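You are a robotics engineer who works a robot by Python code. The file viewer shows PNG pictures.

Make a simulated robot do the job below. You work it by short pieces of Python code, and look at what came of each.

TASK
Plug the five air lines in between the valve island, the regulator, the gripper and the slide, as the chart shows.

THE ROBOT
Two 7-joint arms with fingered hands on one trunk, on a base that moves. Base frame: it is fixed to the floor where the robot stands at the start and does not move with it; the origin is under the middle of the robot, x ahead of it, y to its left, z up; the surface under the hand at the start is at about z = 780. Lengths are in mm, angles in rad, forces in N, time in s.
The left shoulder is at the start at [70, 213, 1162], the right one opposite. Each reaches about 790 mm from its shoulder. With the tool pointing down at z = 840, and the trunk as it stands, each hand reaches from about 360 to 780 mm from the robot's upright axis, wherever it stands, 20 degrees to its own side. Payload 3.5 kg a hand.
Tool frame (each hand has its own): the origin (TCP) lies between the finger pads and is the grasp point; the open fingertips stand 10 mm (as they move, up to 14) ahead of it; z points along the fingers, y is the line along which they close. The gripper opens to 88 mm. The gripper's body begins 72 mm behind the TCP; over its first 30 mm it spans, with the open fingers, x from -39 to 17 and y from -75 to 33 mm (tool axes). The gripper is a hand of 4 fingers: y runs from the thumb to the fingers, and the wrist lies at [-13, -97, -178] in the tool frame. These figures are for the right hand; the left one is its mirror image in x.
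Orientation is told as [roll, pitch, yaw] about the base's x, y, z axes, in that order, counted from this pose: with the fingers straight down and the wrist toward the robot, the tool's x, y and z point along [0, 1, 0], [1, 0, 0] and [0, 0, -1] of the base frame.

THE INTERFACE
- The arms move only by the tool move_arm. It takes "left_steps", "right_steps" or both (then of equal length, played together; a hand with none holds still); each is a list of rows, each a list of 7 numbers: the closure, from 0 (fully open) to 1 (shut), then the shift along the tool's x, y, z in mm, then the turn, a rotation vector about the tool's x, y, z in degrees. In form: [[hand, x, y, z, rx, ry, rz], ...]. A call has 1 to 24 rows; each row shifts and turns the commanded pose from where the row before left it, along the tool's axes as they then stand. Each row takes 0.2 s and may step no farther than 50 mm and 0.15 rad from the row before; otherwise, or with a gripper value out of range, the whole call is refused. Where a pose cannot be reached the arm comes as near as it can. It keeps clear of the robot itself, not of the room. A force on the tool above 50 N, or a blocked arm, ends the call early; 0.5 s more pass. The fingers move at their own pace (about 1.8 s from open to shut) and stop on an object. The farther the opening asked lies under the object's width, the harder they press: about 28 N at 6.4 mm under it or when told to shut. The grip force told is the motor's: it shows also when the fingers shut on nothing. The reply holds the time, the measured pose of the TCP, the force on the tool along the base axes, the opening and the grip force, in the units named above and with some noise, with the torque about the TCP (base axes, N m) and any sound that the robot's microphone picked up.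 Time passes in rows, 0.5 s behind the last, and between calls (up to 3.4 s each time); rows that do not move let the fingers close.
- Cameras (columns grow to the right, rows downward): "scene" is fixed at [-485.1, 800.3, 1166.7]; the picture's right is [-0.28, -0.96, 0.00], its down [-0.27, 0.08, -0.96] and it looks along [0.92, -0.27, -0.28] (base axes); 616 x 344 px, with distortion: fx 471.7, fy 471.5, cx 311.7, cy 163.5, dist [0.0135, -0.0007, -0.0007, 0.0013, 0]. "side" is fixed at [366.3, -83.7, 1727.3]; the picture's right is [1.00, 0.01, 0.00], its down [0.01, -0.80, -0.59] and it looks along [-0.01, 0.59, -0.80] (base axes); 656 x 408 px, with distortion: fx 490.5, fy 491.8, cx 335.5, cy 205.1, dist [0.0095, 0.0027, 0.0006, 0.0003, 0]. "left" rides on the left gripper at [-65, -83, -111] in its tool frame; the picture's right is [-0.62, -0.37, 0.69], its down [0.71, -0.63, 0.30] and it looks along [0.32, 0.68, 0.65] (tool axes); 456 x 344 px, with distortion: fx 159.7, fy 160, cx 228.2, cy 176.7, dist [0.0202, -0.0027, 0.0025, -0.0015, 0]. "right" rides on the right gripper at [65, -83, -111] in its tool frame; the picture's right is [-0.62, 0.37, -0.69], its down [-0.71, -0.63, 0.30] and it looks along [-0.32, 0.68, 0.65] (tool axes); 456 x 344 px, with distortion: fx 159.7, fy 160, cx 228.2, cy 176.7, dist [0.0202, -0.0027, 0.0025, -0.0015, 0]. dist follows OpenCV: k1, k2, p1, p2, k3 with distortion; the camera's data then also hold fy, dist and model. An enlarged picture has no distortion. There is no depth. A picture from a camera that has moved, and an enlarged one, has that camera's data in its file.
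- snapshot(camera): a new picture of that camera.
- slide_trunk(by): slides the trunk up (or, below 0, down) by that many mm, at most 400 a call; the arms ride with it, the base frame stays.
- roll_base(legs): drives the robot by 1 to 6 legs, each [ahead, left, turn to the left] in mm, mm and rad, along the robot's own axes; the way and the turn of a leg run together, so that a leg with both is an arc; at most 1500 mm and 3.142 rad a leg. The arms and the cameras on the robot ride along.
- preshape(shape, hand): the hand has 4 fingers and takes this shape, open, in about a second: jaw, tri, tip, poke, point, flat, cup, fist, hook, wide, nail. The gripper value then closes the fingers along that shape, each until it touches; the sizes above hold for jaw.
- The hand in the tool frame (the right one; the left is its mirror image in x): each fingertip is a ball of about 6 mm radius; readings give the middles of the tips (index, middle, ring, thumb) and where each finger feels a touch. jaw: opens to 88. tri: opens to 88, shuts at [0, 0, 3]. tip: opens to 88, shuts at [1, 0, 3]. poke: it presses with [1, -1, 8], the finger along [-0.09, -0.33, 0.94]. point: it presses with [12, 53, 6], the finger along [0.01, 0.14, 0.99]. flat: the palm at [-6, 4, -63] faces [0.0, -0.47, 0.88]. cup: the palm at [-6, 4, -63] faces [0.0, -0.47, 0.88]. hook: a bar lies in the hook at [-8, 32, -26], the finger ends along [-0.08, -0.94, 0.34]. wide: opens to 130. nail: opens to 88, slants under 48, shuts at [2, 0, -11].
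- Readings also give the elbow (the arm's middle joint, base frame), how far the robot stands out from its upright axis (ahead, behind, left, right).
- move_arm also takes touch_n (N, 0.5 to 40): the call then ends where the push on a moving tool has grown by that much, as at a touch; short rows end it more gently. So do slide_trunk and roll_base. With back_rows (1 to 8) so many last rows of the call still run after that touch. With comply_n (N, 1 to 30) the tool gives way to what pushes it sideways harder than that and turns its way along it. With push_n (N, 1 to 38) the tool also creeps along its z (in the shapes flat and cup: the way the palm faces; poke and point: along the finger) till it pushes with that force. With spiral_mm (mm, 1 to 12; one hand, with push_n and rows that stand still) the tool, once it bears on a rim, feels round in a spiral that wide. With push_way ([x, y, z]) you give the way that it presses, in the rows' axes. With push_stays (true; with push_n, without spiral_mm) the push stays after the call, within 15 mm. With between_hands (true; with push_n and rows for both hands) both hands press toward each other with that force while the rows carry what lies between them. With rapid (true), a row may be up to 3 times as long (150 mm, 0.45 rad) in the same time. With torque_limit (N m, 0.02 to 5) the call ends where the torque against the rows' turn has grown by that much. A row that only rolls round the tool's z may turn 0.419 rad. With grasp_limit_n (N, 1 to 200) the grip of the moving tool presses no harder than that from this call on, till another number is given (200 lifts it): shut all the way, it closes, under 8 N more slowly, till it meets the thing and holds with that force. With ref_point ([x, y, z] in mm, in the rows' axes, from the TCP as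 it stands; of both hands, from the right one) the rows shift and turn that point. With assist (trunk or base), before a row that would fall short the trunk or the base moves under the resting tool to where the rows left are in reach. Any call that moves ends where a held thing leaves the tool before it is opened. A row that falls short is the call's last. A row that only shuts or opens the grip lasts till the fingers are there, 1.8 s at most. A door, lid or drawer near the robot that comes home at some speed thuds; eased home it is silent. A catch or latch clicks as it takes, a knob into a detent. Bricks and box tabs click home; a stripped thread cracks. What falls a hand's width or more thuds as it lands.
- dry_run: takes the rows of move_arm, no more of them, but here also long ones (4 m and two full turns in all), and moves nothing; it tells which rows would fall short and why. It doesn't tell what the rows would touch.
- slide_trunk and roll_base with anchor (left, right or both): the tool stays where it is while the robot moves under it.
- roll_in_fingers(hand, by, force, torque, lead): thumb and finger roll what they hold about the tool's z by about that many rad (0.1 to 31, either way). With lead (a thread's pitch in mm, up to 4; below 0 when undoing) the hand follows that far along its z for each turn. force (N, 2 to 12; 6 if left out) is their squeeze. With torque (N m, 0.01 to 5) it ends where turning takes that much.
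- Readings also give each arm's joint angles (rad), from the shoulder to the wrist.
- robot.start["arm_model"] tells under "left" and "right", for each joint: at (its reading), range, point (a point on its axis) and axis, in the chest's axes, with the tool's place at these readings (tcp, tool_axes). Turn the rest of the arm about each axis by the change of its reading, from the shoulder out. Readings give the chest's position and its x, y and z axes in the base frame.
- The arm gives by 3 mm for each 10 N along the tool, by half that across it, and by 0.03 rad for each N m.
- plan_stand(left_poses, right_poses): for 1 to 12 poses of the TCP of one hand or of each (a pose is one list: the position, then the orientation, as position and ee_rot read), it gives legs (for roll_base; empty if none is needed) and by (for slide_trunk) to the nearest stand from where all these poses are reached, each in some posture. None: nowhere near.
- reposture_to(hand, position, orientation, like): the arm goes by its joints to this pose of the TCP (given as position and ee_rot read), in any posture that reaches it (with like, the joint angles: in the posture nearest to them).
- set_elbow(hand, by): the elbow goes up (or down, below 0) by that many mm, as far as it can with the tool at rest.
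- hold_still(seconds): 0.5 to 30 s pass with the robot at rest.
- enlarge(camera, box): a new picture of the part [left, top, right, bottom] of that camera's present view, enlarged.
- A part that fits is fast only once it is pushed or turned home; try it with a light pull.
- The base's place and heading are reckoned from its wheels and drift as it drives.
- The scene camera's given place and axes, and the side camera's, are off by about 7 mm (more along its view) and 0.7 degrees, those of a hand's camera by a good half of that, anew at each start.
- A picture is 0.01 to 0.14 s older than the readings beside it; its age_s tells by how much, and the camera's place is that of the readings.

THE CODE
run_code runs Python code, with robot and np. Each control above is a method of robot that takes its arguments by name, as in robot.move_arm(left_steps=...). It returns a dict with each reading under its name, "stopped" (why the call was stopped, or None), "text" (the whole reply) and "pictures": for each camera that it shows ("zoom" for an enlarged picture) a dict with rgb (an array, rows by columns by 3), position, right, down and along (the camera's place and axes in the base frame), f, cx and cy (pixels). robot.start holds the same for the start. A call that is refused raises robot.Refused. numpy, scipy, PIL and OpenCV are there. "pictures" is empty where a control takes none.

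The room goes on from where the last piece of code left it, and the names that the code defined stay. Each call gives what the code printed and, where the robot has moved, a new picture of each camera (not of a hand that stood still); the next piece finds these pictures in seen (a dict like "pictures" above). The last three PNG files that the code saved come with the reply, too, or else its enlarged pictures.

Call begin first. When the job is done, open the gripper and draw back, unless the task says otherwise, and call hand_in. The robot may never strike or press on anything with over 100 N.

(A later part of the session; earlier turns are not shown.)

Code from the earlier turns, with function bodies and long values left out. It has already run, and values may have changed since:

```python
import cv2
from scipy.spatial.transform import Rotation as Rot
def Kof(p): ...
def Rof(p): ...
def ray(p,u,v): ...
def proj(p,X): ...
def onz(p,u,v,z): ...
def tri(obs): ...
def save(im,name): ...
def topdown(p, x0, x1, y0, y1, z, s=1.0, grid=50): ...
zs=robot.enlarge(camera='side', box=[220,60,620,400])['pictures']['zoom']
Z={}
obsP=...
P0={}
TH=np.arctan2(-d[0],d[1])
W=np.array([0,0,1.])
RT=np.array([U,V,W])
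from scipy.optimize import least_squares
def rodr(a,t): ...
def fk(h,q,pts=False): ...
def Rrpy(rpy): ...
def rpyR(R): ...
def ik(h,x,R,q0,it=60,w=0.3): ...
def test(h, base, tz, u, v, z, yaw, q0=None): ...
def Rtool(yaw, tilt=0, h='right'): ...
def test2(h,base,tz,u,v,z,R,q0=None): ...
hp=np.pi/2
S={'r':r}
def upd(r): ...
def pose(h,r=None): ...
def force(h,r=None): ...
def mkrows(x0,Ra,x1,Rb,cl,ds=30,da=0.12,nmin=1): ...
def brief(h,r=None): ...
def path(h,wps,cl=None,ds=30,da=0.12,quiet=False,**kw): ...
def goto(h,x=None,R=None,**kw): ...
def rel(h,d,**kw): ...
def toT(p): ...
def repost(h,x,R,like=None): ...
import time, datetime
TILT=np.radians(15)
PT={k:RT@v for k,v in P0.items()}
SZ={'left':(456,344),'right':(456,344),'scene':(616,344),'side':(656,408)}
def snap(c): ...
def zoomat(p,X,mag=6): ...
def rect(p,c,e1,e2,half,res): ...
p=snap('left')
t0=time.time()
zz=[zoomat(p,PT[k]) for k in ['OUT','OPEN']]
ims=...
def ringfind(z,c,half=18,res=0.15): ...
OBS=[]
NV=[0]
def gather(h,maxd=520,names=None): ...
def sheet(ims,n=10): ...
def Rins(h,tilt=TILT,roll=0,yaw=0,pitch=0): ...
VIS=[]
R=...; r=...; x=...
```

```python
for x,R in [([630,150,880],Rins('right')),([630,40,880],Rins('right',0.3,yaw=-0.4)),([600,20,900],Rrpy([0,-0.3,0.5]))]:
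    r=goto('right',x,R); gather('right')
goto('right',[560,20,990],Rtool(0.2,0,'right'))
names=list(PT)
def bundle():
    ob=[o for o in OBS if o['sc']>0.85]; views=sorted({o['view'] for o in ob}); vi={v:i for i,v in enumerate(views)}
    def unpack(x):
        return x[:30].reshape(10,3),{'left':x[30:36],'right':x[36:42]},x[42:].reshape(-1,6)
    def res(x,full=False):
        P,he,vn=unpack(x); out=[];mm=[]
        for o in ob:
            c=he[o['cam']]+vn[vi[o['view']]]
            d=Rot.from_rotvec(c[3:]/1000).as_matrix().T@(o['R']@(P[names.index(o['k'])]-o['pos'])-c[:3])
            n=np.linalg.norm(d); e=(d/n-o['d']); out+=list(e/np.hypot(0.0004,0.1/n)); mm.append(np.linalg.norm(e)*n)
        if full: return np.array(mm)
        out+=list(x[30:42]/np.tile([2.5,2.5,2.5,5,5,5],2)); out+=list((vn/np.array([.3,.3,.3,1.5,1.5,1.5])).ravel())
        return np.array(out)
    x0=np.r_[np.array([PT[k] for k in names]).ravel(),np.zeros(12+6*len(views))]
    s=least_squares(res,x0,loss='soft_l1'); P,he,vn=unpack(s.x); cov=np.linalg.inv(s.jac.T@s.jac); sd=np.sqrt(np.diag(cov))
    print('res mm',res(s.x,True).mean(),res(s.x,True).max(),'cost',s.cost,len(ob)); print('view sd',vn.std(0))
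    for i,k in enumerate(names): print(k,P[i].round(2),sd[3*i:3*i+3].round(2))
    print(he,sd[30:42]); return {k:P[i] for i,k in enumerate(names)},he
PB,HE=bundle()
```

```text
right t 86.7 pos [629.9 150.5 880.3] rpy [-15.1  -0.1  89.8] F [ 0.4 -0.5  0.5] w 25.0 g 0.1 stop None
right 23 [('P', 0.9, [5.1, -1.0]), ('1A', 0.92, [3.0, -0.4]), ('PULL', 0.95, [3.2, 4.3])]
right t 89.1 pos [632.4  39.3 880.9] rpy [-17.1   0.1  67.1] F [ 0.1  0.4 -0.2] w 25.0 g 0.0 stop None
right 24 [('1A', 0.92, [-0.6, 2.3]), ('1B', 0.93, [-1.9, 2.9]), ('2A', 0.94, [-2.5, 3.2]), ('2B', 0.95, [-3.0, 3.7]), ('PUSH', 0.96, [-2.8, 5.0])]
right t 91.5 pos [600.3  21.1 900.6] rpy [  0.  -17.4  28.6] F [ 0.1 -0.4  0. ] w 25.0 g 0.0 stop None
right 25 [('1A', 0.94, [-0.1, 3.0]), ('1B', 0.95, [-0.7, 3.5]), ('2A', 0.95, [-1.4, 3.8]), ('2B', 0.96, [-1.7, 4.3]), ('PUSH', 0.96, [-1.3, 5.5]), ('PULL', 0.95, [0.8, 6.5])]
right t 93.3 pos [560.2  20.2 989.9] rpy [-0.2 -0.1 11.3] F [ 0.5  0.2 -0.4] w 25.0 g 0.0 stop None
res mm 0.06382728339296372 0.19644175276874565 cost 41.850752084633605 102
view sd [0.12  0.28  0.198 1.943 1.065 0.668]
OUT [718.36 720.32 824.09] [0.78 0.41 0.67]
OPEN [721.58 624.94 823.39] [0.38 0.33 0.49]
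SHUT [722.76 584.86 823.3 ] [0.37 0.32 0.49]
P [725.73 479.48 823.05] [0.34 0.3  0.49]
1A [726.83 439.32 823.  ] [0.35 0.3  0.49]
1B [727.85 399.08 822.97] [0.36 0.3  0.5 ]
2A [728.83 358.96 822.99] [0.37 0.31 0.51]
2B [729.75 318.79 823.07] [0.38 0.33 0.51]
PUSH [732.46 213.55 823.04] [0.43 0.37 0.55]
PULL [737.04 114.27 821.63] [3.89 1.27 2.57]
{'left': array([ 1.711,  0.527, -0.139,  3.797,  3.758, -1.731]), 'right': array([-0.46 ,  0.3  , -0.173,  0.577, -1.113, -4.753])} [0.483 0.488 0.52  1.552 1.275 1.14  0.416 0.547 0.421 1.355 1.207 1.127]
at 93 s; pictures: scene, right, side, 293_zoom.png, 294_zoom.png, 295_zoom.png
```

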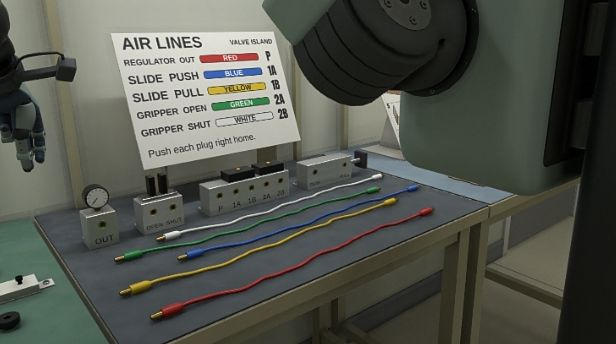

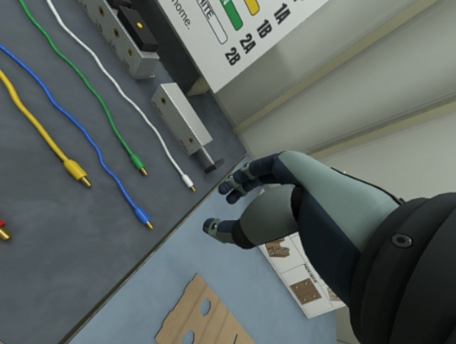

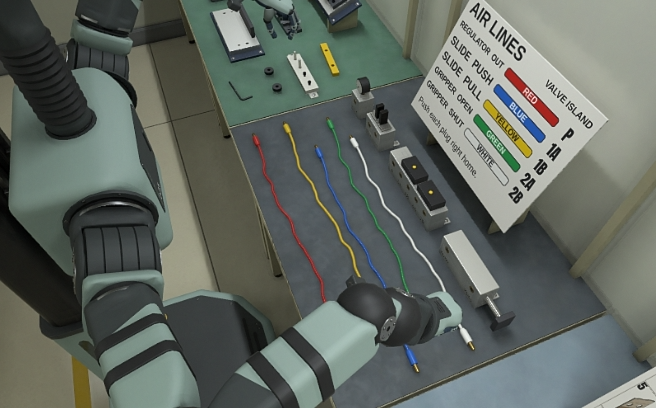

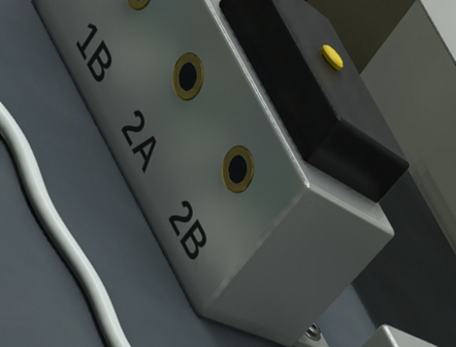

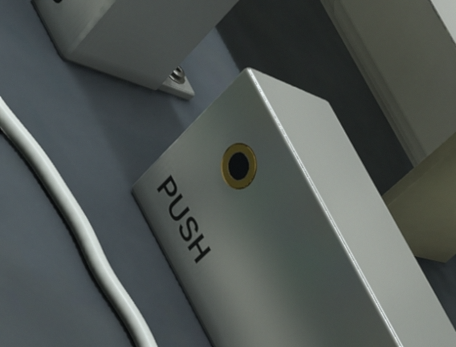

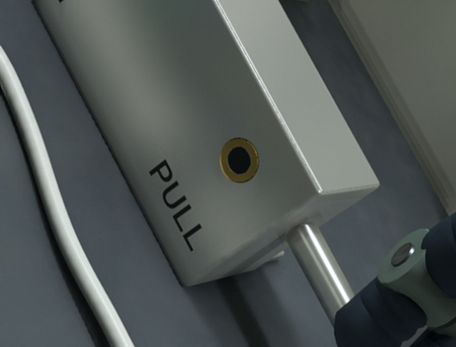

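```python
dth=0.0264; TH+=dth; RTold=RT.copy()
U=np.array([np.cos(TH),np.sin(TH),0]); V=np.array([-np.sin(TH),np.cos(TH),0]); RT=np.array([U,V,W])
Dm=RT@RTold.T
for o in OBS: o['pos']=Dm@o['pos']; o['R']=o['R']@Dm.T
PT={k:Dm@PB[k] for k in PB}
FIX=[]
for k,o in obsP.items():
    for a,u,v in o:
        z=toT(Z[a]); X,sc,vis=ringfind(z,RT@P0[k],half=13); dc=Rof(z)@(X-z['position'])
        FIX.append(dict(cam='scene' if a[1]=='c' else 'side',k=k,d=dc/np.linalg.norm(dc),pos=z['position'],R=Rof(z),sc=sc))
print([round(o['sc'],2) for o in FIX])
def bundle2():
    ob=[o for o in OBS if o['sc']>0.85]; views=sorted({o['view'] for o in ob}); vi={v:i for i,v in enumerate(views)}
    def unpack(x):
        vs=x[3:13]; P=np.stack([x[0]+x[2]*(vs-420)/1000,vs,np.full(10,x[1])],1)
        return P,{'left':x[13:19],'right':x[19:25],'scene':x[25:31],'side':x[31:37]},x[37:].reshape(-1,6)
    def res(x,full=False):
        P,he,vn=unpack(x); out=[];mm=[]
        for o in ob+FIX:
            c=he[o['cam']]+(vn[vi[o['view']]] if 'view' in o else 0)
            d=Rot.from_rotvec(c[3:]/1000).as_matrix().T@(o['R']@(P[names.index(o['k'])]-o['pos'])-c[:3])
            n=np.linalg.norm(d); e=(d/n-o['d']); out+=list(e/np.hypot(0.0004 if 'view' in o else 0.0001,0.1/n)); mm.append(np.linalg.norm(e)*n)
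        if full: return np.array(mm)
        out+=list(x[13:25]/np.tile([2.5,2.5,2.5,5,5,5],2)); out+=list(x[25:37]/np.tile([12,12,12,15,15,15],2)); out+=list((vn/np.array([.3,.3,.3,2,2,2])).ravel())
        return np.array(out)
    x0=np.r_[PT['1A'][0],823,0,[PT[k][1] for k in names],np.zeros(24+6*len(views))]
    s=least_squares(res,x0,loss='soft_l1'); P,he,vn=unpack(s.x); sd=np.sqrt(np.diag(np.linalg.inv(s.jac.T@s.jac)))
    mm=res(s.x,True); print('res mm',mm[:len(ob)].mean(),mm[:len(ob)].max(),mm[len(ob):].round(2),'cost',s.cost,'slope',s.x[2],sd[:13].round(2))
    for i,k in enumerate(names): print(k,P[i].round(2))
    print(np.diff(P[:,1])); print(he); return {k:P[i] for i,k in enumerate(names)},he
PT,HE=bundle2()
def fixcam(p):
    c=HE[p['cam']]; R=Rof(p); q=dict(p); q['position']=p['position']+R.T@c[:3]; R2=Rot.from_rotvec(c[3:]/1000).as_matrix().T@R
    q['right'],q['down'],q['along']=R2; return q
snap0,zoomat0=snap,zoomat
def snap(c): return fixcam(snap0(c))
def zoomat(p,X,mag=6): return fixcam(zoomat0(p,X,mag))
ZZ={}
for k in Z:
    ZZ[k]=toT(Z[k]); ZZ[k]['cam']='scene' if k[1]=='c' else 'side'; ZZ[k]=fixcam(ZZ[k])
for n,o in {'reg_br':(('sc_reg',229,240),('sd_reg',289,203)),'reg_tr':(('sc_reg',209,79),('sd_reg',294,97)),'valve_br':(('sc_valve',555,201),('sd_valve',385,408)),'valve_tr':(('sc_valve',551,57),('sd_valve',402,335)),'slide_br':(('sc_slide',369,216),('sd_slide',360,245)),
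  'green_tipL':(('sc_reg',203,329),('sd_reg',105,189)),'white_tipL':(('sc_reg',414,229),('sd_reg',240,294)),'button1':(('sc_valve',269,49),('sd_valve',324,104))}.items():
    X,e=tri([(ZZ[a],u,v) for a,u,v in o]); print(n,X,e)
```

```text
[0.92, 0.87, 0.94, 0.87, 0.93, 0.89, 0.94, 0.88, 0.94, 0.9, 0.95, 0.88, 0.94, 0.88, 0.94, 0.89, 0.94, 0.92, 0.95, 0.91]
res mm 0.06771268698650777 0.24486377290635777 [0.02 0.04 0.04 0.04 0.02 0.06 0.03 0.03 0.03 0.02 0.1  0.04 0.01 0.02 0.04 0.03 0.04 0.07 0.02 0.04] cost 43.79337978739951 slope 0.3841177037038674 [0.33 0.48 1.21 0.43 0.37 0.35 0.34 0.34 0.34 0.35 0.36 0.4  0.46]
OUT [737.77 700.67 823.54]
OPEN [737.73 605.31 823.54]
SHUT [737.72 565.23 823.54]
P [737.68 460.01 823.54]
1A [737.66 419.91 823.54]
1B [737.65 379.77 823.54]
2A [737.63 339.72 823.54]
2B [737.61 299.65 823.54]
PUSH [737.57 194.55 823.54]
PULL [737.54  94.49 823.54]
[ -95.356  -40.081 -105.218  -40.099  -40.14   -40.047  -40.071 -105.101 -100.061]
{'left': array([ 1.613,  0.283, -0.122,  4.032,  3.588, -2.236]), 'right': array([-0.136, -0.415, -0.159, -0.37 , -1.613, -5.374]), 'scene': array([ 20.007,  -6.19 ,   8.309,   1.621, -15.9  ,   1.892]), 'side': array([  5.558,   5.509,  -2.443,   6.587, -10.573, -23.297])}
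reg_br [738.95  674.765 779.517] [0.28, 0.28]
reg_tr [738.329 674.711 844.325] [0.53, 0.53]
valve_br [739.853 274.766 778.565] [1.05, 1.05]
valve_tr [738.369 275.063 843.176] [0.29, 0.29]
slide_br [739.641  69.302 779.312] [0.85, 0.85]
green_tipL [659.238 708.192 786.235] [0.44, 0.44]
white_tipL [691.7   622.249 785.496] [0.63, 0.63]
button1 [757.73  400.044 866.826] [0.06, 0.06]
at 93 s; pictures: none, as the robot has not moved
```

```python
upd(robot.hold_still(seconds=0.5))
ZT=779.0
zs0=toT(zs); zs0['cam']='side'; zs0=fixcam(zs0)
def tdT(p,u0,u1,v0,v1,z,s=1.0,grid=50): return topdown(p,u0,u1,v0,v1,z,s,grid)
save(tdT(zs0,380,800,-60,800,ZT+7,1.2),'a.png')
goto('left',[600,600,850],Rtool(0,TILT,'left'),cl=0.6)
p=snap('left'); z=zoomat(p,[590,600,786],4)
save(np.hstack([z['rgb'],cv2.resize(rect(z,[590,600,786],[0,-1,0],[-1,0,0],(45,34),0.2),(456,z['rgb'].shape[0]))]),'b.png')
print(S['r']['left_fingertips'])
```

```text
left t 96.7 pos [600.4 599.2 850.1] rpy [14.7  0.1  0.1] F [-0.7 -0.9 -0.2] w 35.7 g 0.1 stop None
[[-7.3, 24.5, 3.0], [7.0, 23.1, 3.2], [20.2, -6.1, -45.6], [0.3, -23.9, 1.6]]
at 97 s; pictures: scene, left, side, a.png, b.png
```

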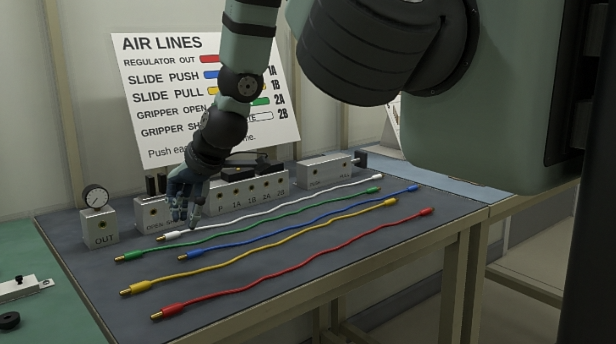

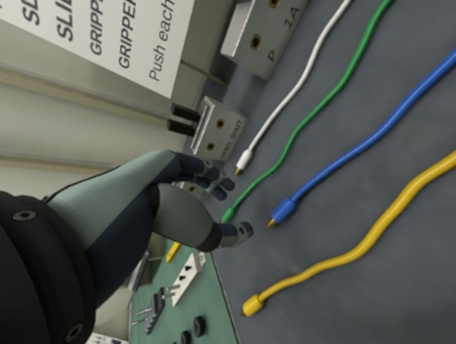

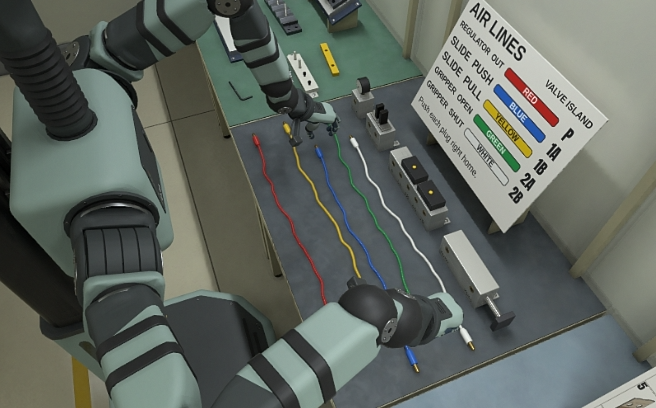

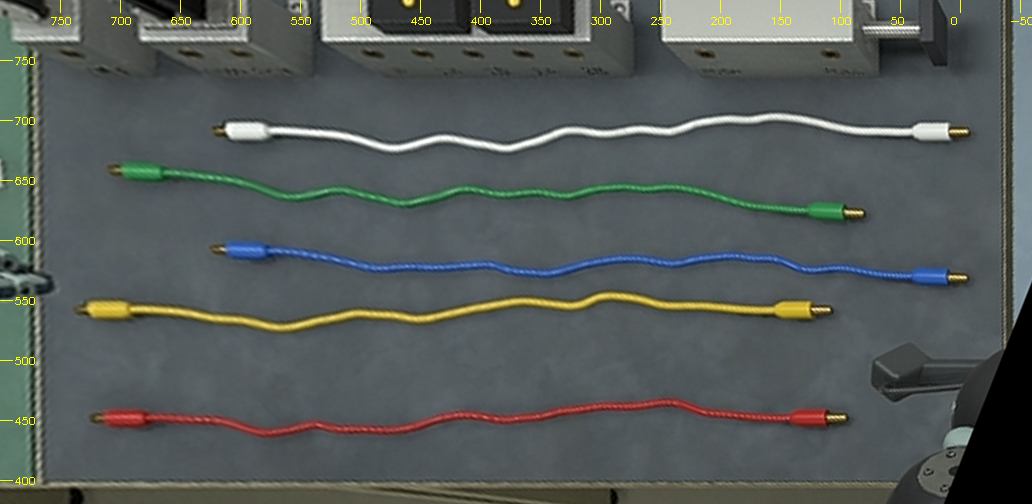

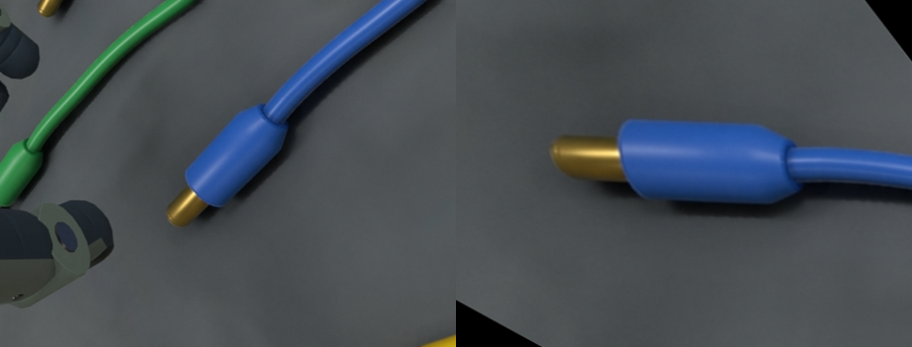

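```python
zA=z
goto('left',[620,690,850],Rtool(0,TILT,'left'))
p=snap('left'); zB=zoomat(p,[592,600,786],3.3)
def rectgrid(z,c,e1,e2,half,res,step=5):
    im=rect(z,c,e1,e2,half,res).copy()
    if np.isscalar(half): half=(half,half)
    for a in np.arange(-int(half[0]/step)*step,half[0],step):
        i=int(round((a+half[0])/res)); cv2.line(im,(i,0),(i,10 if a%10 else 18),(255,255,0),1)
        if a%10==0: cv2.putText(im,str(int(a)),(i-8,30),0,0.4,(255,255,0),1)
    for b in np.arange(-int(half[1]/step)*step,half[1],step):
        j=int(round((b+half[1])/res)); cv2.line(im,(0,j),(10,j),(255,255,0),1); cv2.putText(im,str(int(b)),(12,j+4),0,0.4,(255,255,0),1)
    return im
c=np.array([592,600,786.]); d=c-zB['position']; d[1]=0; d/=np.linalg.norm(d); e2=np.cross(d,[0,-1,0]); print(zB['position'],d,e2)
save(rectgrid(zB,c,[0,-1,0],e2,(40,15),0.08),'a.png')
goto('left',[620,560,880],Rins('left',0),cl=0.83)
x,R=pose('left')
goto('right',[600,380,900],Rtool(0.5,0,'right'))
p=snap('right'); z=zoomat(p,x+[0,0,30],2.5)
save(rectgrid(z,x,R[:,0],R[:,2],(60,90),0.25,10),'b.png')
print(S['r']['left_fingertips'],z['position'])
```

```text
left t 98.1 pos [620.3 692.4 851.7] rpy [15.4  0.1 -0. ] F [-0.2  0.6  0.2] w 35.7 g 0.1 stop None
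[536.239 599.622 939.296] [ 0.342  0.    -0.94 ] [-0.94  -0.    -0.342]
left t 102.0 pos [620.5 558.4 878.5] rpy [  0.   0. -90.] F [0.3 0.3 0.3] w 14.1 g 0.1 stop None
right t 105.8 pos [598.8 379.6 903.9] rpy [ 0.4  0.1 28.7] F [-0.4  0.6 -0.2] w 25.0 g 0.1 stop None
[[-6.7, 13.5, 3.7], [6.6, 12.4, 2.9], [20.2, -6.1, -45.6], [0.0, -13.3, 2.9]] [ 496.358  394.461 1014.238]
at 106 s; pictures: scene, right, left, side, a.png, b.png
```

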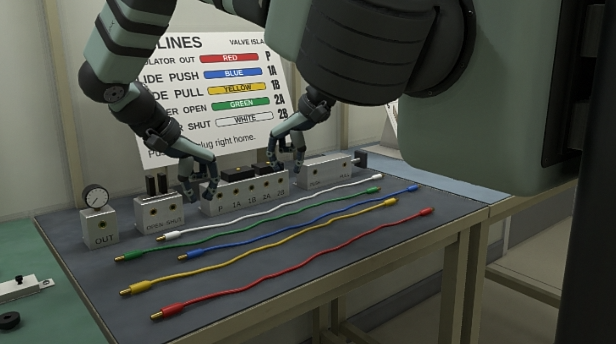

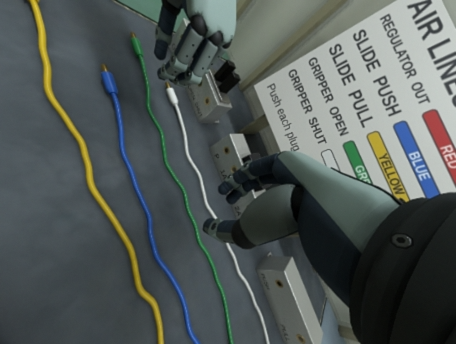

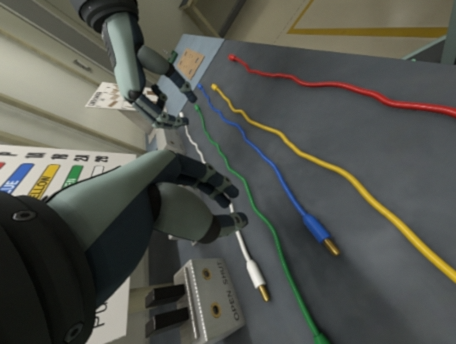

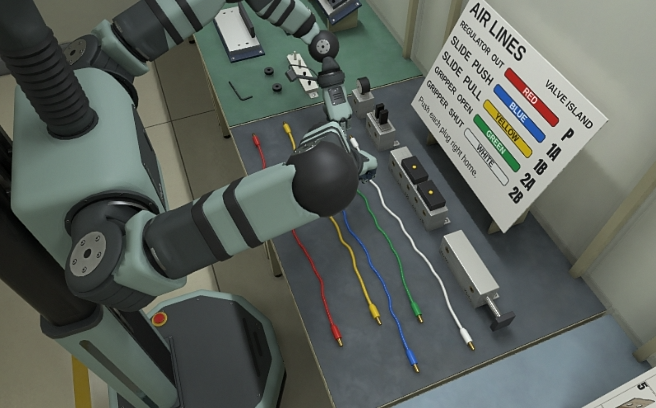

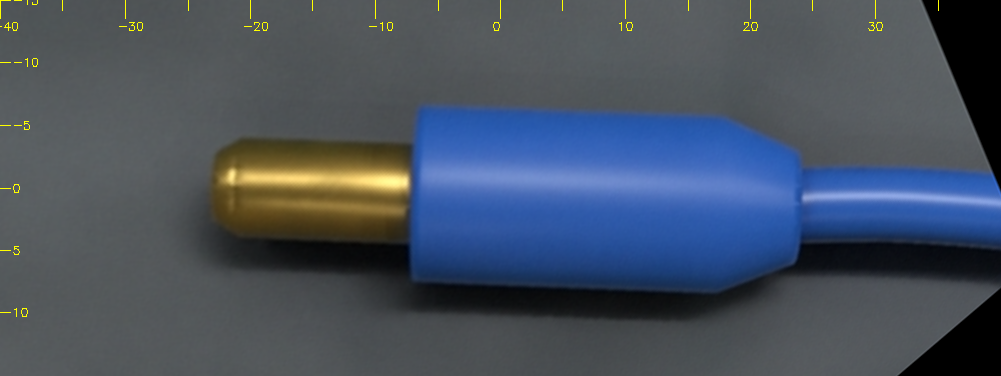

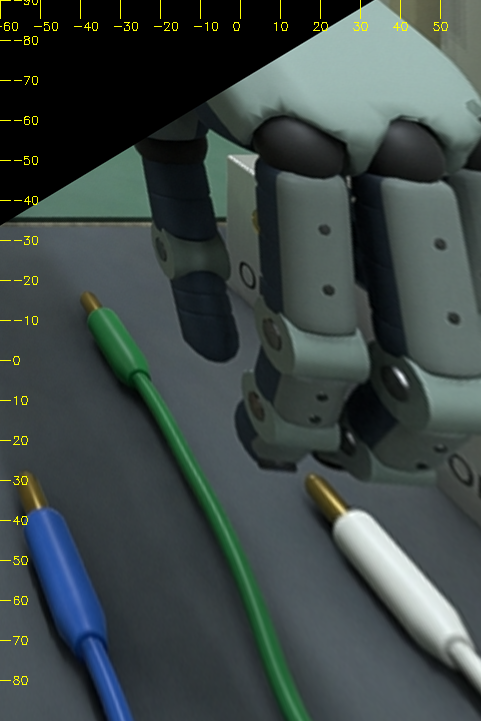

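```python
goto('right',[560,20,990],Rtool(0.2,0,'right'))
ps=snap('scene'); x=np.array([560,680,960.]); d=x-ps['position']; az=np.arctan2(d[1],d[0]); el=np.arctan2(-d[2],np.hypot(d[0],d[1])); print(az,el)
Rc=rodr([0,0,1],az)@rodr([0,1,0],el)
ims=[]
for yaw in [-hp,0]:
    goto('left',x,Rc@Rtool(yaw,0,'left')); xx,R=pose('left'); ps=snap('scene'); z=zoomat(ps,xx+[0,0,40],3.3)
    e1=R[:,1] if yaw else R[:,0]
    im=rectgrid(z,xx,e1,R[:,2],(70,90),0.25,10)[:440].copy()
    for t in S['r']['left_fingertips']:
        cv2.circle(im,(int((t[1 if yaw else 0]+70)/0.25),int((t[2]+90)/0.25)),24,(255,0,0),1)
    ims.append(im)
save(np.hstack(ims),'a.png')
```

```text
right t 109.4 pos [560.7  21.2 989.3] rpy [-0.1  0.1 11.9] F [ 0.1 -0.   0.1] w 25.0 g 0.0 stop None
-0.31702984694668096 0.28228031467631776
left t 111.7 pos [559.6 681.4 958.7] rpy [ -16.3    0.1 -108.3] F [ 0.   0.1 -0.1] w 14.1 g 0.1 stop None
left t 115.5 pos [559.7 678.1 958.8] rpy [ -0.4  16.1 -18.4] F [-0.4  0.7 -0.1] w 14.1 g 0.1 stop None
at 116 s; pictures: scene, right, left, side, a.png
```

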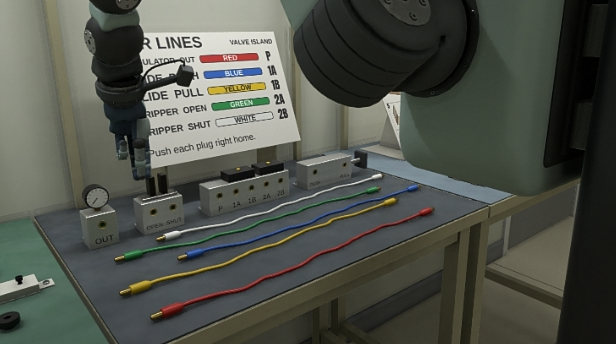

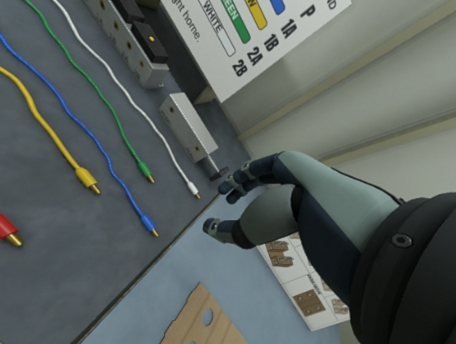

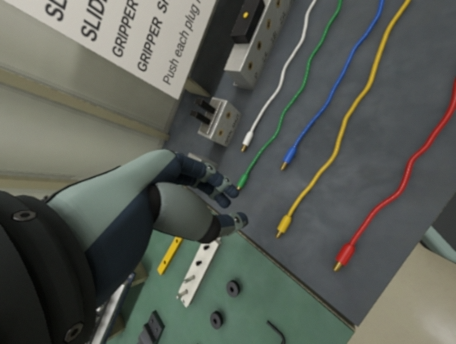

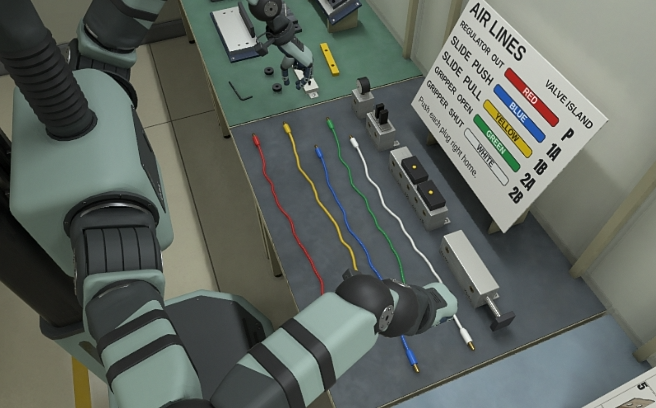

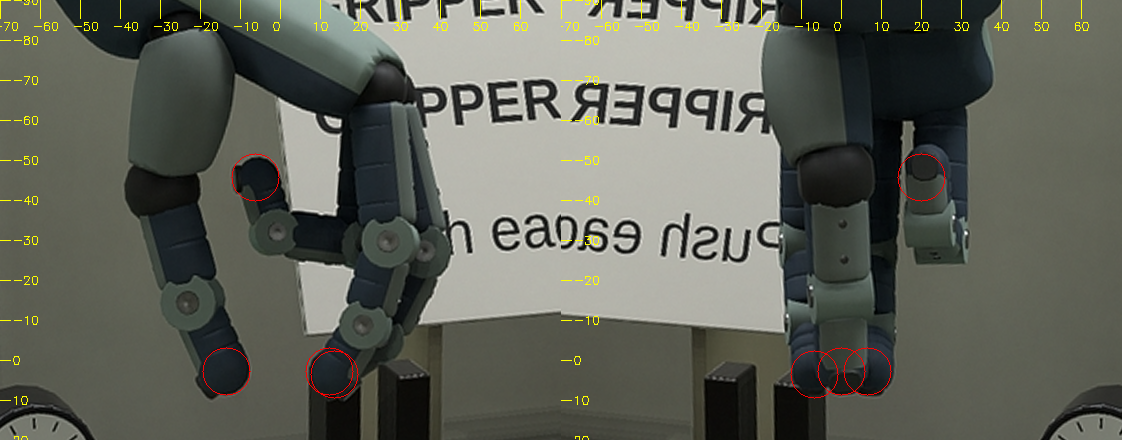

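```python
from scipy.ndimage import map_coordinates, gaussian_filter
PIN=[(0,2.2),(0.6,3.1),(2,4),(16,4)]; BODY=[(16,6.7),(16.4,7),(40,7),(47,4.3)]
def basis(a):
    e1=np.cross(a,[0,0,1.]); e1/=np.linalg.norm(e1); return e1,np.cross(a,e1)
def circ(T,a,prof,n=72):
    e1,e2=basis(a); t=np.arange(n)*2*np.pi/n
    L=np.vstack([np.stack([np.full(n,-s),r*np.cos(t),r*np.sin(t)],1) for s,r in prof]); return L,T+L@np.array([a,e1,e2])
def hull(z,T,a,prof):
    L,P=circ(T,a,prof); uv=proj(z,P); idx=cv2.convexHull(uv.astype(np.float32),returnPoints=False)[:,0]; return L[idx],uv[idx]
def feat(z,col):
    im=z['rgb'].astype(np.float32); R,G,B=im[...,0],im[...,1],im[...,2]; s=im.sum(2)+60
    f={'pin':(R-B)/s*4,'yellow':(R-B)/s*3,'blue':(B-R)/s*3.5,'green':(G-R)/s*3.5,'red':(R-G)/s*3,'white':im.min(2)/150}[col]
    return gaussian_filter(np.clip(f,0,1.0 if col!='white' else 1.3),0.7)
def edges(z,T,a,col,rng,F):
    mmpx=((T-z['position'])@z['along'])/z['f']; out=[]
    Lp,up=hull(z,T,a,PIN); Lb,ub=hull(z,T,a,BODY); ut=cv2.convexHull(proj(z,circ(T,a,[(46,3.5),(60,4)])[1]).astype(np.float32))
    for L,uv,other,f in [(Lp,up,[ub],F[0]),(Lb,ub,[up,ut],F[1])]:
        seg=np.roll(uv,-1,0)-uv; ln=np.linalg.norm(seg,axis=1); cum=np.r_[0,np.cumsum(ln)]; c=uv.mean(0)
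        for d in np.arange(0,cum[-1],0.7/mmpx):
            i=min(np.searchsorted(cum,d,'right')-1,len(uv)-1); t=(d-cum[i])/max(ln[i],1e-9); q=uv[i]+t*seg[i]; l=L[i]+t*(L[(i+1)%len(L)]-L[i])
            if any(cv2.pointPolygonTest(o.astype(np.float32).reshape(-1,1,2),(float(q[0]),float(q[1])),True)>-0.7/mmpx for o in other): continue
            n=np.array([seg[i][1],-seg[i][0]])/max(ln[i],1e-9); n*=np.sign(n@(q-c))
            if not(5<q[0]<f.shape[1]-5 and 5<q[1]<f.shape[0]-5): continue
            w=max(2,int(0.35/mmpx*2)); ts=np.arange(-rng/mmpx-w*0.5,rng/mmpx+w*0.5,0.5); pr=map_coordinates(f,[q[1]+ts*n[1],q[0]+ts*n[0]],order=1,mode='nearest')
            g=np.convolve(pr,np.r_[-np.ones(w),0,np.ones(w)]/w,'valid'); 
            if len(g)<3: continue
            j=g.argmax()
            if g[j]>0.22 and 0<j<len(g)-1: out.append((l,n,q+n*ts[j+w],mmpx))
    return out
def fitplug(zs,T,a,col,zfix=None,rngs=(4,3,2,1.2,0.8,0.8),verbose=True,cons=None):
    T=np.array(T,float); a=np.array(a,float); a/=np.linalg.norm(a); Fs=[(feat(z,'pin'),feat(z,col)) for z in zs]
    for rng in rngs:
        E=[edges(z,T,a,col,rng,F) for z,F in zip(zs,Fs)]; e1,e2=basis(a)
        def par(x):
            aa=a+e1*x[3]/30+e2*x[4]/30; aa/=np.linalg.norm(aa); return T+x[:3],aa
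        def res(x):
            TT,aa=par(x); B=np.array([aa,*basis(aa)]); out=[]
            for z,e in zip(zs,E):
                if not e: continue
                L=np.array([k[0] for k in e]); n=np.array([k[1] for k in e]); q=np.array([k[2] for k in e])
                out+=list(((proj(z,TT+L@B)-q)*n).sum(1)*e[0][3])
            return np.array(out)
        def resall(x):
            TT,aa=par(x); ex=list(x*0.03)
            if zfix is not None: ex+=[(TT[2]-zfix)*0.1]*100+[aa[2]*3]*100
            if cons is not None: ex+=list(cons(TT,aa))
            return np.r_[res(x),ex]
        s=least_squares(resall,np.zeros(5),loss='cauchy',f_scale=max(0.2,rng/5)); rr=res(s.x); T,a=par(s.x)
    if verbose: print('tip',T.round(2),'yaw %.1f pitch %.1f'%(np.degrees(np.arctan2(a[1],a[0])),np.degrees(np.arcsin(a[2]))),'n',[len(e) for e in E],'med',np.median(np.abs(rr)).round(2))
    return T,a
def overlay(z,T,a,size=340,half=36,pts=()):
    mmpx=((T-z['position'])@z['along'])/z['f']; c=proj(z,T-a*18)[0]; k=size/(2*half/mmpx)
    M=np.array([[k,0,size/2-k*c[0]],[0,k,size/2-k*c[1]]]); im=cv2.warpAffine(z['rgb'],M,(size,size),flags=cv2.INTER_CUBIC)
    for prof in(PIN,BODY):
        uv=hull(z,T,a,prof)[1]*k+M[:,2]; cv2.polylines(im,[(uv*8).astype(np.int32)],True,(255,0,255),1,cv2.LINE_AA,3)
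    for X in pts:
        uv=proj(z,X)[0]*k+M[:,2]; cv2.circle(im,tuple((uv*8).astype(int).tolist()),16,(0,255,255),1,cv2.LINE_AA,3)
    return im
T,a=fitplug([zA,zB],[592,623,786],[0,1,0],'blue')
for z in(zA,zB): fitplug([z],T,a,'blue',zfix=786)
ps=snap('scene'); zC=zoomat(ps,T-a*20,6); pd=snap('side'); zD=zoomat(pd,T-a*20,6)
T2,a2=fitplug([zA,zB,zC,zD],T,a,'blue'); fitplug([zC,zD],T,a,'blue')
save(np.hstack([overlay(z,T2,a2) for z in(zA,zB,zC,zD)]),'a.png')
```

```text
tip [591.64 622.2  788.18] yaw 84.9 pitch -6.1 n [97, 167] med 0.21
tip [593.3  624.05 786.18] yaw 87.3 pitch -0.3 n [132] med 0.13
tip [592.06 622.73 786.1 ] yaw 87.7 pitch -0.5 n [188] med 0.2
tip [592.47 622.68 785.74] yaw 87.5 pitch -0.4 n [59, 162, 103, 54] med 0.19
tip [593.32 621.77 785.34] yaw 87.4 pitch -0.3 n [103, 109] med 0.12
at 116 s; pictures: a.png
```

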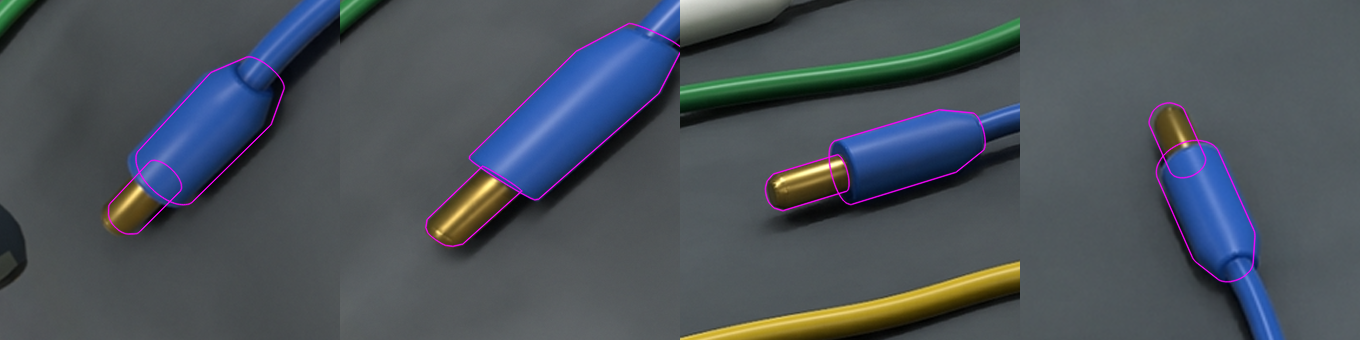

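```python
TILT=np.radians(22)
def settle(t=0.5): return upd(robot.hold_still(seconds=t))
def Rgrasp(h,a,roll=6,tilt=None):
    tilt=TILT if tilt is None else tilt
    yaw=np.arctan2(a[1],a[0])-(hp if h=='left' else -hp)
    return rodr([0,0,1],yaw)@rodr([0,1,0],-np.radians(roll))@Rtool(0,tilt,h)
def tips(h,r=None):
    r=r or S['r']; x,R=pose(h,r); return x+np.array(r[h+'_fingertips'])@R.T
def hover(h,T,a,roll=6,d=15.5,up=14,cl=0.66):
    ah=np.array([a[0],a[1],0]); ah/=np.linalg.norm(ah); R=Rgrasp(h,ah,roll); c=T-ah*(16+d); c[2]=ZT+7.4
    x=c-R@np.array([0,0,3.]); G[h]=(x,R)
    path(h,[(x+[0,0,60],R)],cl=cl); goto(h,x+[0,0,up],R,ds=15); settle(); goto(h,x+[0,0,up],R); settle(); print(tips(h).round(1))
G={}
T,a=T2,a2
hover('left',T,a)
p=snap('left'); z1=zoomat(p,T-a*20,4); ps=snap('scene'); z2=zoomat(ps,T-a*20,6)
tp=tips('left')
save(np.hstack([overlay(z,T,a,450,50,tp) for z in(z1,z2)]),'a.png')
x,R=pose('left'); r=goto('left',x+[0,0,-17],R,ds=1.5,touch_n=2.0); print(r['text']); print(tips('left').round(1))
```

```text
left t 117.2 pos [590.4 593.5 851.2] rpy [22.2 -6.1 -2.1] F [-0.3  0.3 -0.3] w 28.2 g 0.1 stop None
left t 118.4 pos [591.9 588.6 802.6] rpy [22.2 -5.9 -2.5] F [ 0.2 -0.4  0.9] w 28.2 g 0.0 stop None
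left t 119.4 pos [591.2 589.4 803.6] rpy [22.1 -6.  -2.5] F [-0.1  0.2 -0.6] w 28.2 g 0.0 stop None
[[612.7 583.3 798.9]
 [613.6 596.8 804.1]
 [580.3 591.2 852.1]
 [569.5 591.8 798. ]]
left t 122.3 pos [591.1 589.9 793.1] rpy [22.1 -5.9 -2.5] F [-0.3  0.   1. ] w 28.6 g 0.0 stop stopped in row 10 (left hand): the force on the tool changed by as much as was asked; the commanded pose now lies on the row's line, as far along as the tool got
    ['left_touch: [-, -, -, [-3.1, -25.5, 10.7]]']
time: 122.3
left_position: [305.1, 777.4, 793.1]
left_ee_rot: [0.385, -0.103, 0.369]
left_wrist_force: [-0.3, -0.1, 1.0]
left_moment: [0.04, 0.09, 0.01]
left_grip_width: 28.6
left_grasp_force: 0.0
left_shape: tri
left_fingertips: [[-7.1, 21.0, 4.0], [7.4, 21.8, 4.4], [20.2, -6.1, -45.6], [0.1, -22.2, 2.1]]
left_touch: [-, -, -, [-3.1, -25.5, 10.7]]
left_joint angles: [1.918, -0.175, 0.211, 1.95, 0.737, 0.66, 0.333]
left_elbow: [199.2, 671.3, 1232.1]
right_position: [506.1, 243.5, 989.7]
right_ee_rot: [0.0, 0.001, 0.62]
right_wrist_force: [-0.3, -0.3, -0.3]
right_moment: [0.01, 0.03, 0.01]
right_grip_width: 25.0
right_grasp_force: 0.1
right_shape: tri
right_fingertips: [[6.5, 18.7, 2.9], [-6.9, 19.1, 3.0], [-21.5, -6.0, -45.6], [-0.1, -19.6, 3.7]]
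right_joint angles: [2.747, 1.241, 0.407, 1.998, 0.829, -0.019, -1.14]
right_elbow: [237.9, -7.6, 1250.8]
left joints allow a turn about the tool's z of: [4.014, -1.745]
trunk travel left (down, up): [-723.0, 117.0]
robot x, y, heading: [-72.0, 397.2, 0.386]
stands out: [539.0, 265.0, 273.0, 564.0]
chest position: [-66.3, 395.5, 1160.7]
chest axes: [[0.9275, 0.3739, -0.0027], [-0.3739, 0.9275, 0.0015], [0.0031, -0.0004, 1.0]]
stopped in row 10 (left hand): the force on the tool changed by as much as was asked; the commanded pose now lies on the row's line, as far along as the tool got
[[612.4 583.9 788.9]
 [613.3 597.5 794. ]
 [580.  592.  842.1]
 [569.3 591.7 788.9]]
at 122 s; pictures: scene, left, side, a.png
```

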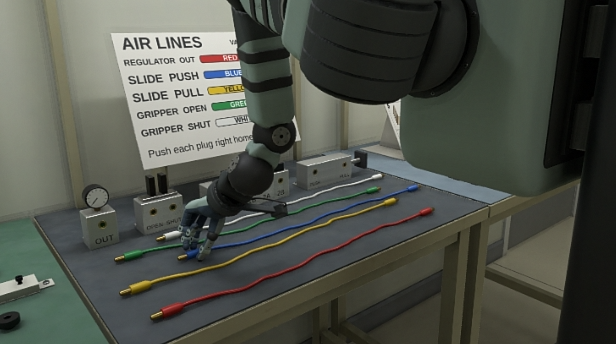

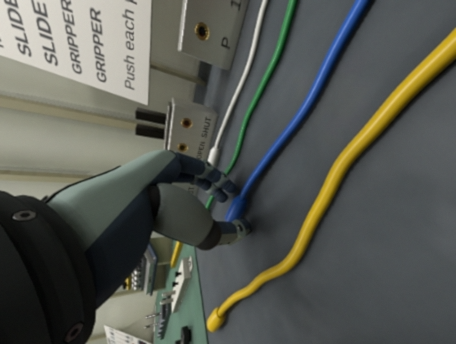

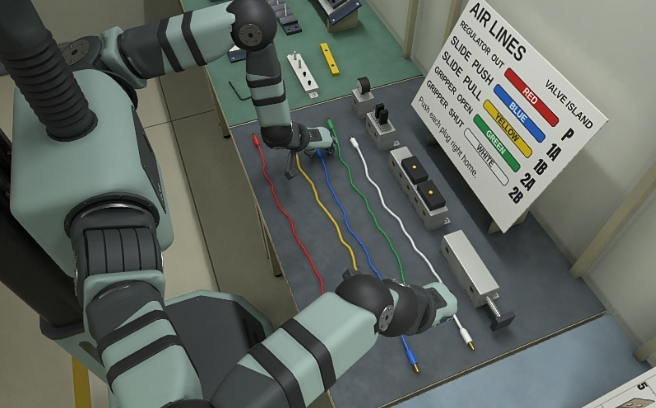

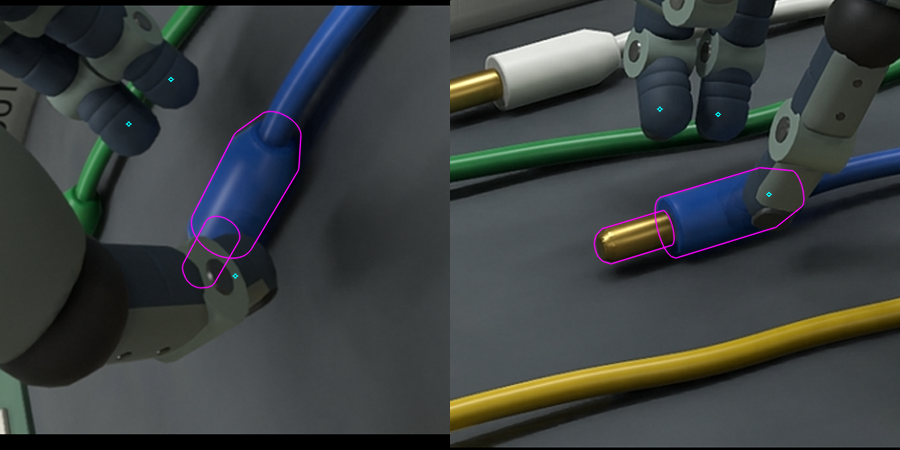

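```python
x,R=pose('left'); print(x+R@np.array([-3.1,-25.5,10.7]))
path('left',[(x+[0,0,60],R),([560,760,980],Rtool(0,0,'left'))])
ps=snap('scene'); pd=snap('side')
for n,a,b in [('BL',(139,176),(411,104)),('BR',(301,141),(502,232))]:
    print(n,tri([(ps,*a),(pd,*b)]))
print('TR',tri([(ps,283,31),(pd,608,120)]))
ZT=779.5
def RB(h,ang,tilt=0,roll=0):
    # plug points along heading ang (table frame), on the index side; tilt>0 leans the fingers toward the pin; roll>0 lowers the thumb
    yaw=ang-(hp if h=='right' else -hp)
    return rodr([0,0,1],yaw)@rodr([0,1,0],-np.radians(roll))@Rtool(0,-np.radians(tilt),h)
tasks=[(692,22,790,-hp),(623,108,790,-hp),(570,22,790,-hp),(542,137,790,-hp),(452,122,790,-hp),(722,95,827,0),(722,195,827,0),(722,300,827,0),(722,340,827,0),(722,460,827,0)]
out=[]
for bv in [-150,-50,50]:
  for hd in [0,-0.2,-0.4]:
    for tz in [0,-100]:
        ms=[]
        for u,v,z,an in tasks:
            q,e,m,P=test2('left',(75,bv,hd),tz,u,v,z,RB('left',an),[1.9,0.3,0,1.4,0,0,0]); ms.append(round(m,2) if e<0.5 else -round(e))
        print(bv,hd,tz,ms)
```

```text
[566.978 592.113 779.456]
left t 124.8 pos [559.9 759.3 977.4] rpy [ 0.1  0.1 -0.3] F [1.5 0.2 0.8] w 28.9 g 0.0 stop None
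BL (array([845.82 , 590.782, 868.989]), [1.58, 1.58])
BR (array([836.13 , 162.629, 880.514]), [1.59, 1.59])
TR (array([ 933.42 ,  147.592, 1165.211]), [7.38, 7.38])
-150 0 0 [np.float64(0.65), np.float64(0.78), np.float64(0.6), np.float64(0.53), np.float64(0.23), np.float64(0.2), np.float64(0.34), -19, -33, -102]
-150 0 -100 [np.float64(0.68), np.float64(0.66), np.float64(0.43), np.float64(0.36), np.float64(0.03), np.float64(0.11), np.float64(0.3), np.float64(0.41), -9, -79]
-150 -0.2 0 [np.float64(0.77), np.float64(0.67), np.float64(0.44), np.float64(0.42), np.float64(0.15), np.float64(0.37), np.float64(0.57), np.float64(0.57), np.float64(0.45), -80]
-150 -0.2 -100 [np.float64(0.75), np.float64(0.5), np.float64(0.26), np.float64(0.24), -60, np.float64(0.35), np.float64(0.55), np.float64(0.74), np.float64(0.63), -54]
-150 -0.4 0 [np.float64(0.77), np.float64(0.57), np.float64(0.32), np.float64(0.36), np.float64(0.11), np.float64(0.64), np.float64(0.76), np.float64(0.84), np.float64(0.69), -51]
-150 -0.4 -100 [np.float64(0.6), np.float64(0.41), np.float64(0.13), np.float64(0.17), -102, np.float64(0.59), np.float64(0.76), np.float64(0.82), np.float64(0.84), -27]
-50 0 0 [np.float64(0.52), np.float64(0.71), np.float64(0.6), np.float64(0.49), np.float64(0.2), -33, np.float64(0.2), np.float64(0.33), -2, -41]
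-50 0 -100 [np.float64(0.54), np.float64(0.67), np.float64(0.55), np.float64(0.32), -10, np.float64(0.06), np.float64(0.11), np.float64(0.3), np.float64(0.38), -20]
-50 -0.2 0 [np.float64(0.67), np.float64(0.64), np.float64(0.53), np.float64(0.34), np.float64(0.08), np.float64(0.16), np.float64(0.37), np.float64(0.58), np.float64(0.65), np.float64(0.21)]
-50 -0.2 -100 [np.float64(0.71), np.float64(0.48), np.float64(0.36), np.float64(0.16), -127, np.float64(0.14), np.float64(0.35), np.float64(0.55), np.float64(0.63), np.float64(0.57)]
-50 -0.4 0 [np.float64(0.79), np.float64(0.5), np.float64(0.37), np.float64(0.24), np.float64(0.0), np.float64(0.43), np.float64(0.64), np.float64(0.76), np.float64(0.79), np.float64(0.61)]
-50 -0.4 -100 [np.float64(0.66), np.float64(0.32), np.float64(0.18), np.float64(0.04), -237, np.float64(0.4), np.float64(0.59), np.float64(0.76), np.float64(0.79), np.float64(0.81)]
50 0 0 [np.float64(0.29), np.float64(0.57), np.float64(0.36), np.float64(0.59), np.float64(0.33), -167, -33, np.float64(0.2), np.float64(0.24), -7]
50 0 -100 [np.float64(0.3), np.float64(0.57), np.float64(0.33), np.float64(0.41), np.float64(0.11), -148, np.float64(0.06), np.float64(0.12), np.float64(0.19), np.float64(0.42)]
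50 -0.2 0 [np.float64(0.51), np.float64(0.69), np.float64(0.47), np.float64(0.42), np.float64(0.19), -15, np.float64(0.16), np.float64(0.38), np.float64(0.46), np.float64(0.65)]
50 -0.2 -100 [np.float64(0.52), np.float64(0.59), np.float64(0.47), np.float64(0.23), -40, np.float64(0.01), np.float64(0.14), np.float64(0.36), np.float64(0.44), np.float64(0.66)]
50 -0.4 0 [np.float64(0.66), np.float64(0.57), np.float64(0.55), np.float64(0.27), np.float64(0.06), np.float64(0.21), np.float64(0.43), np.float64(0.65), np.float64(0.72), np.float64(0.8)]
50 -0.4 -100 [np.float64(0.69), np.float64(0.4), np.float64(0.38), np.float64(0.07), -167, np.float64(0.18), np.float64(0.4), np.float64(0.6), np.float64(0.67), np.float64(0.8)]
at 125 s; pictures: scene, left, side
```

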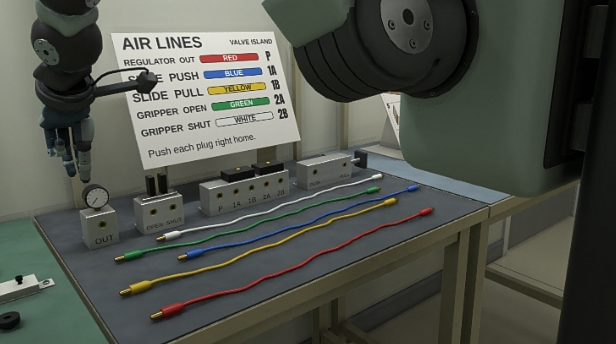

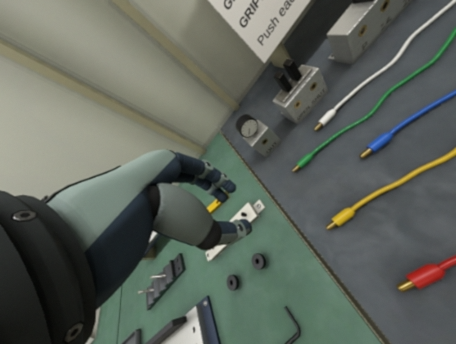

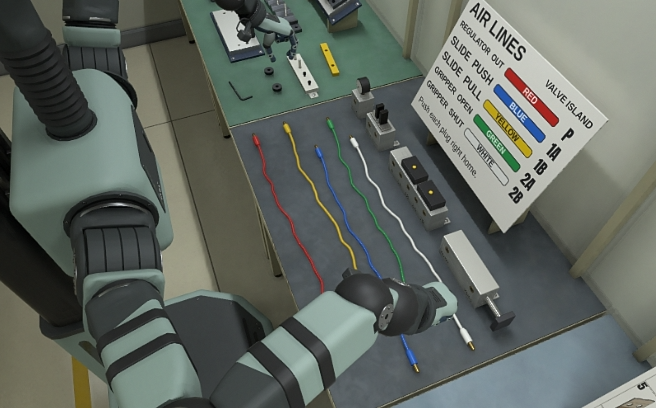

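```python
def basepose():
    b=S['r']['robot x, y, heading']; return np.r_[(RT@np.array([b[0],b[1],0]))[:2],b[2]-TH]
def drive(u,v,hd):
    b=basepose(); legs=[]
    if abs(b[2])>0.05 : legs.append([0,0,float(-b[2])]); b[2]=0
    d=rodr([0,0,1],-b[2])@np.array([u-b[0],v-b[1],0]); legs.append([float(d[0]),float(d[1]),0.]); 
    if abs(hd-b[2])>0.01: legs.append([0,0,float(hd-b[2])])
    r=upd(robot.roll_base(legs=legs)); print(legs,basepose(),r['stopped']); return r
print(basepose())
goto('left',[520,740,990],Rtool(0,0,'left')); goto('right',[500,20,1010],Rtool(0.2,0,'right'))
drive(72,-70,-0.25); brief('left'); brief('right')
```

```text
[ 93.251 392.754  -0.026]
left t 125.7 pos [520.1 741.3 991.5] rpy [-0.3 -0.3  0.4] F [ 0.4  0.2 -0.5] w 28.9 g 0.1 stop None
right t 126.6 pos [ 500.3   21.4 1010. ] rpy [ 0.  -0.2 11.7] F [-0.4 -0.   0.1] w 25.0 g 0.0 stop None
[[-9.012657691573867, -463.15441209462085, 0.0], [0, 0, -0.22356516514171154]] [ 74.717 -57.25   -0.252] None
left t 130.5 pos [568.5 189.1 992. ] rpy [ -0.5  -0.1 -12.4] F [ 1.  -0.3 -0.1] w 28.9 g 0.0 stop None
right t 130.5 pos [ 390.4 -508.  1010.2] rpy [ 0.  -0.2 -1.3] F [0.  0.3 0.2] w 25.0 g 0.1 stop None
at 130 s; pictures: scene, right, left, side
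```

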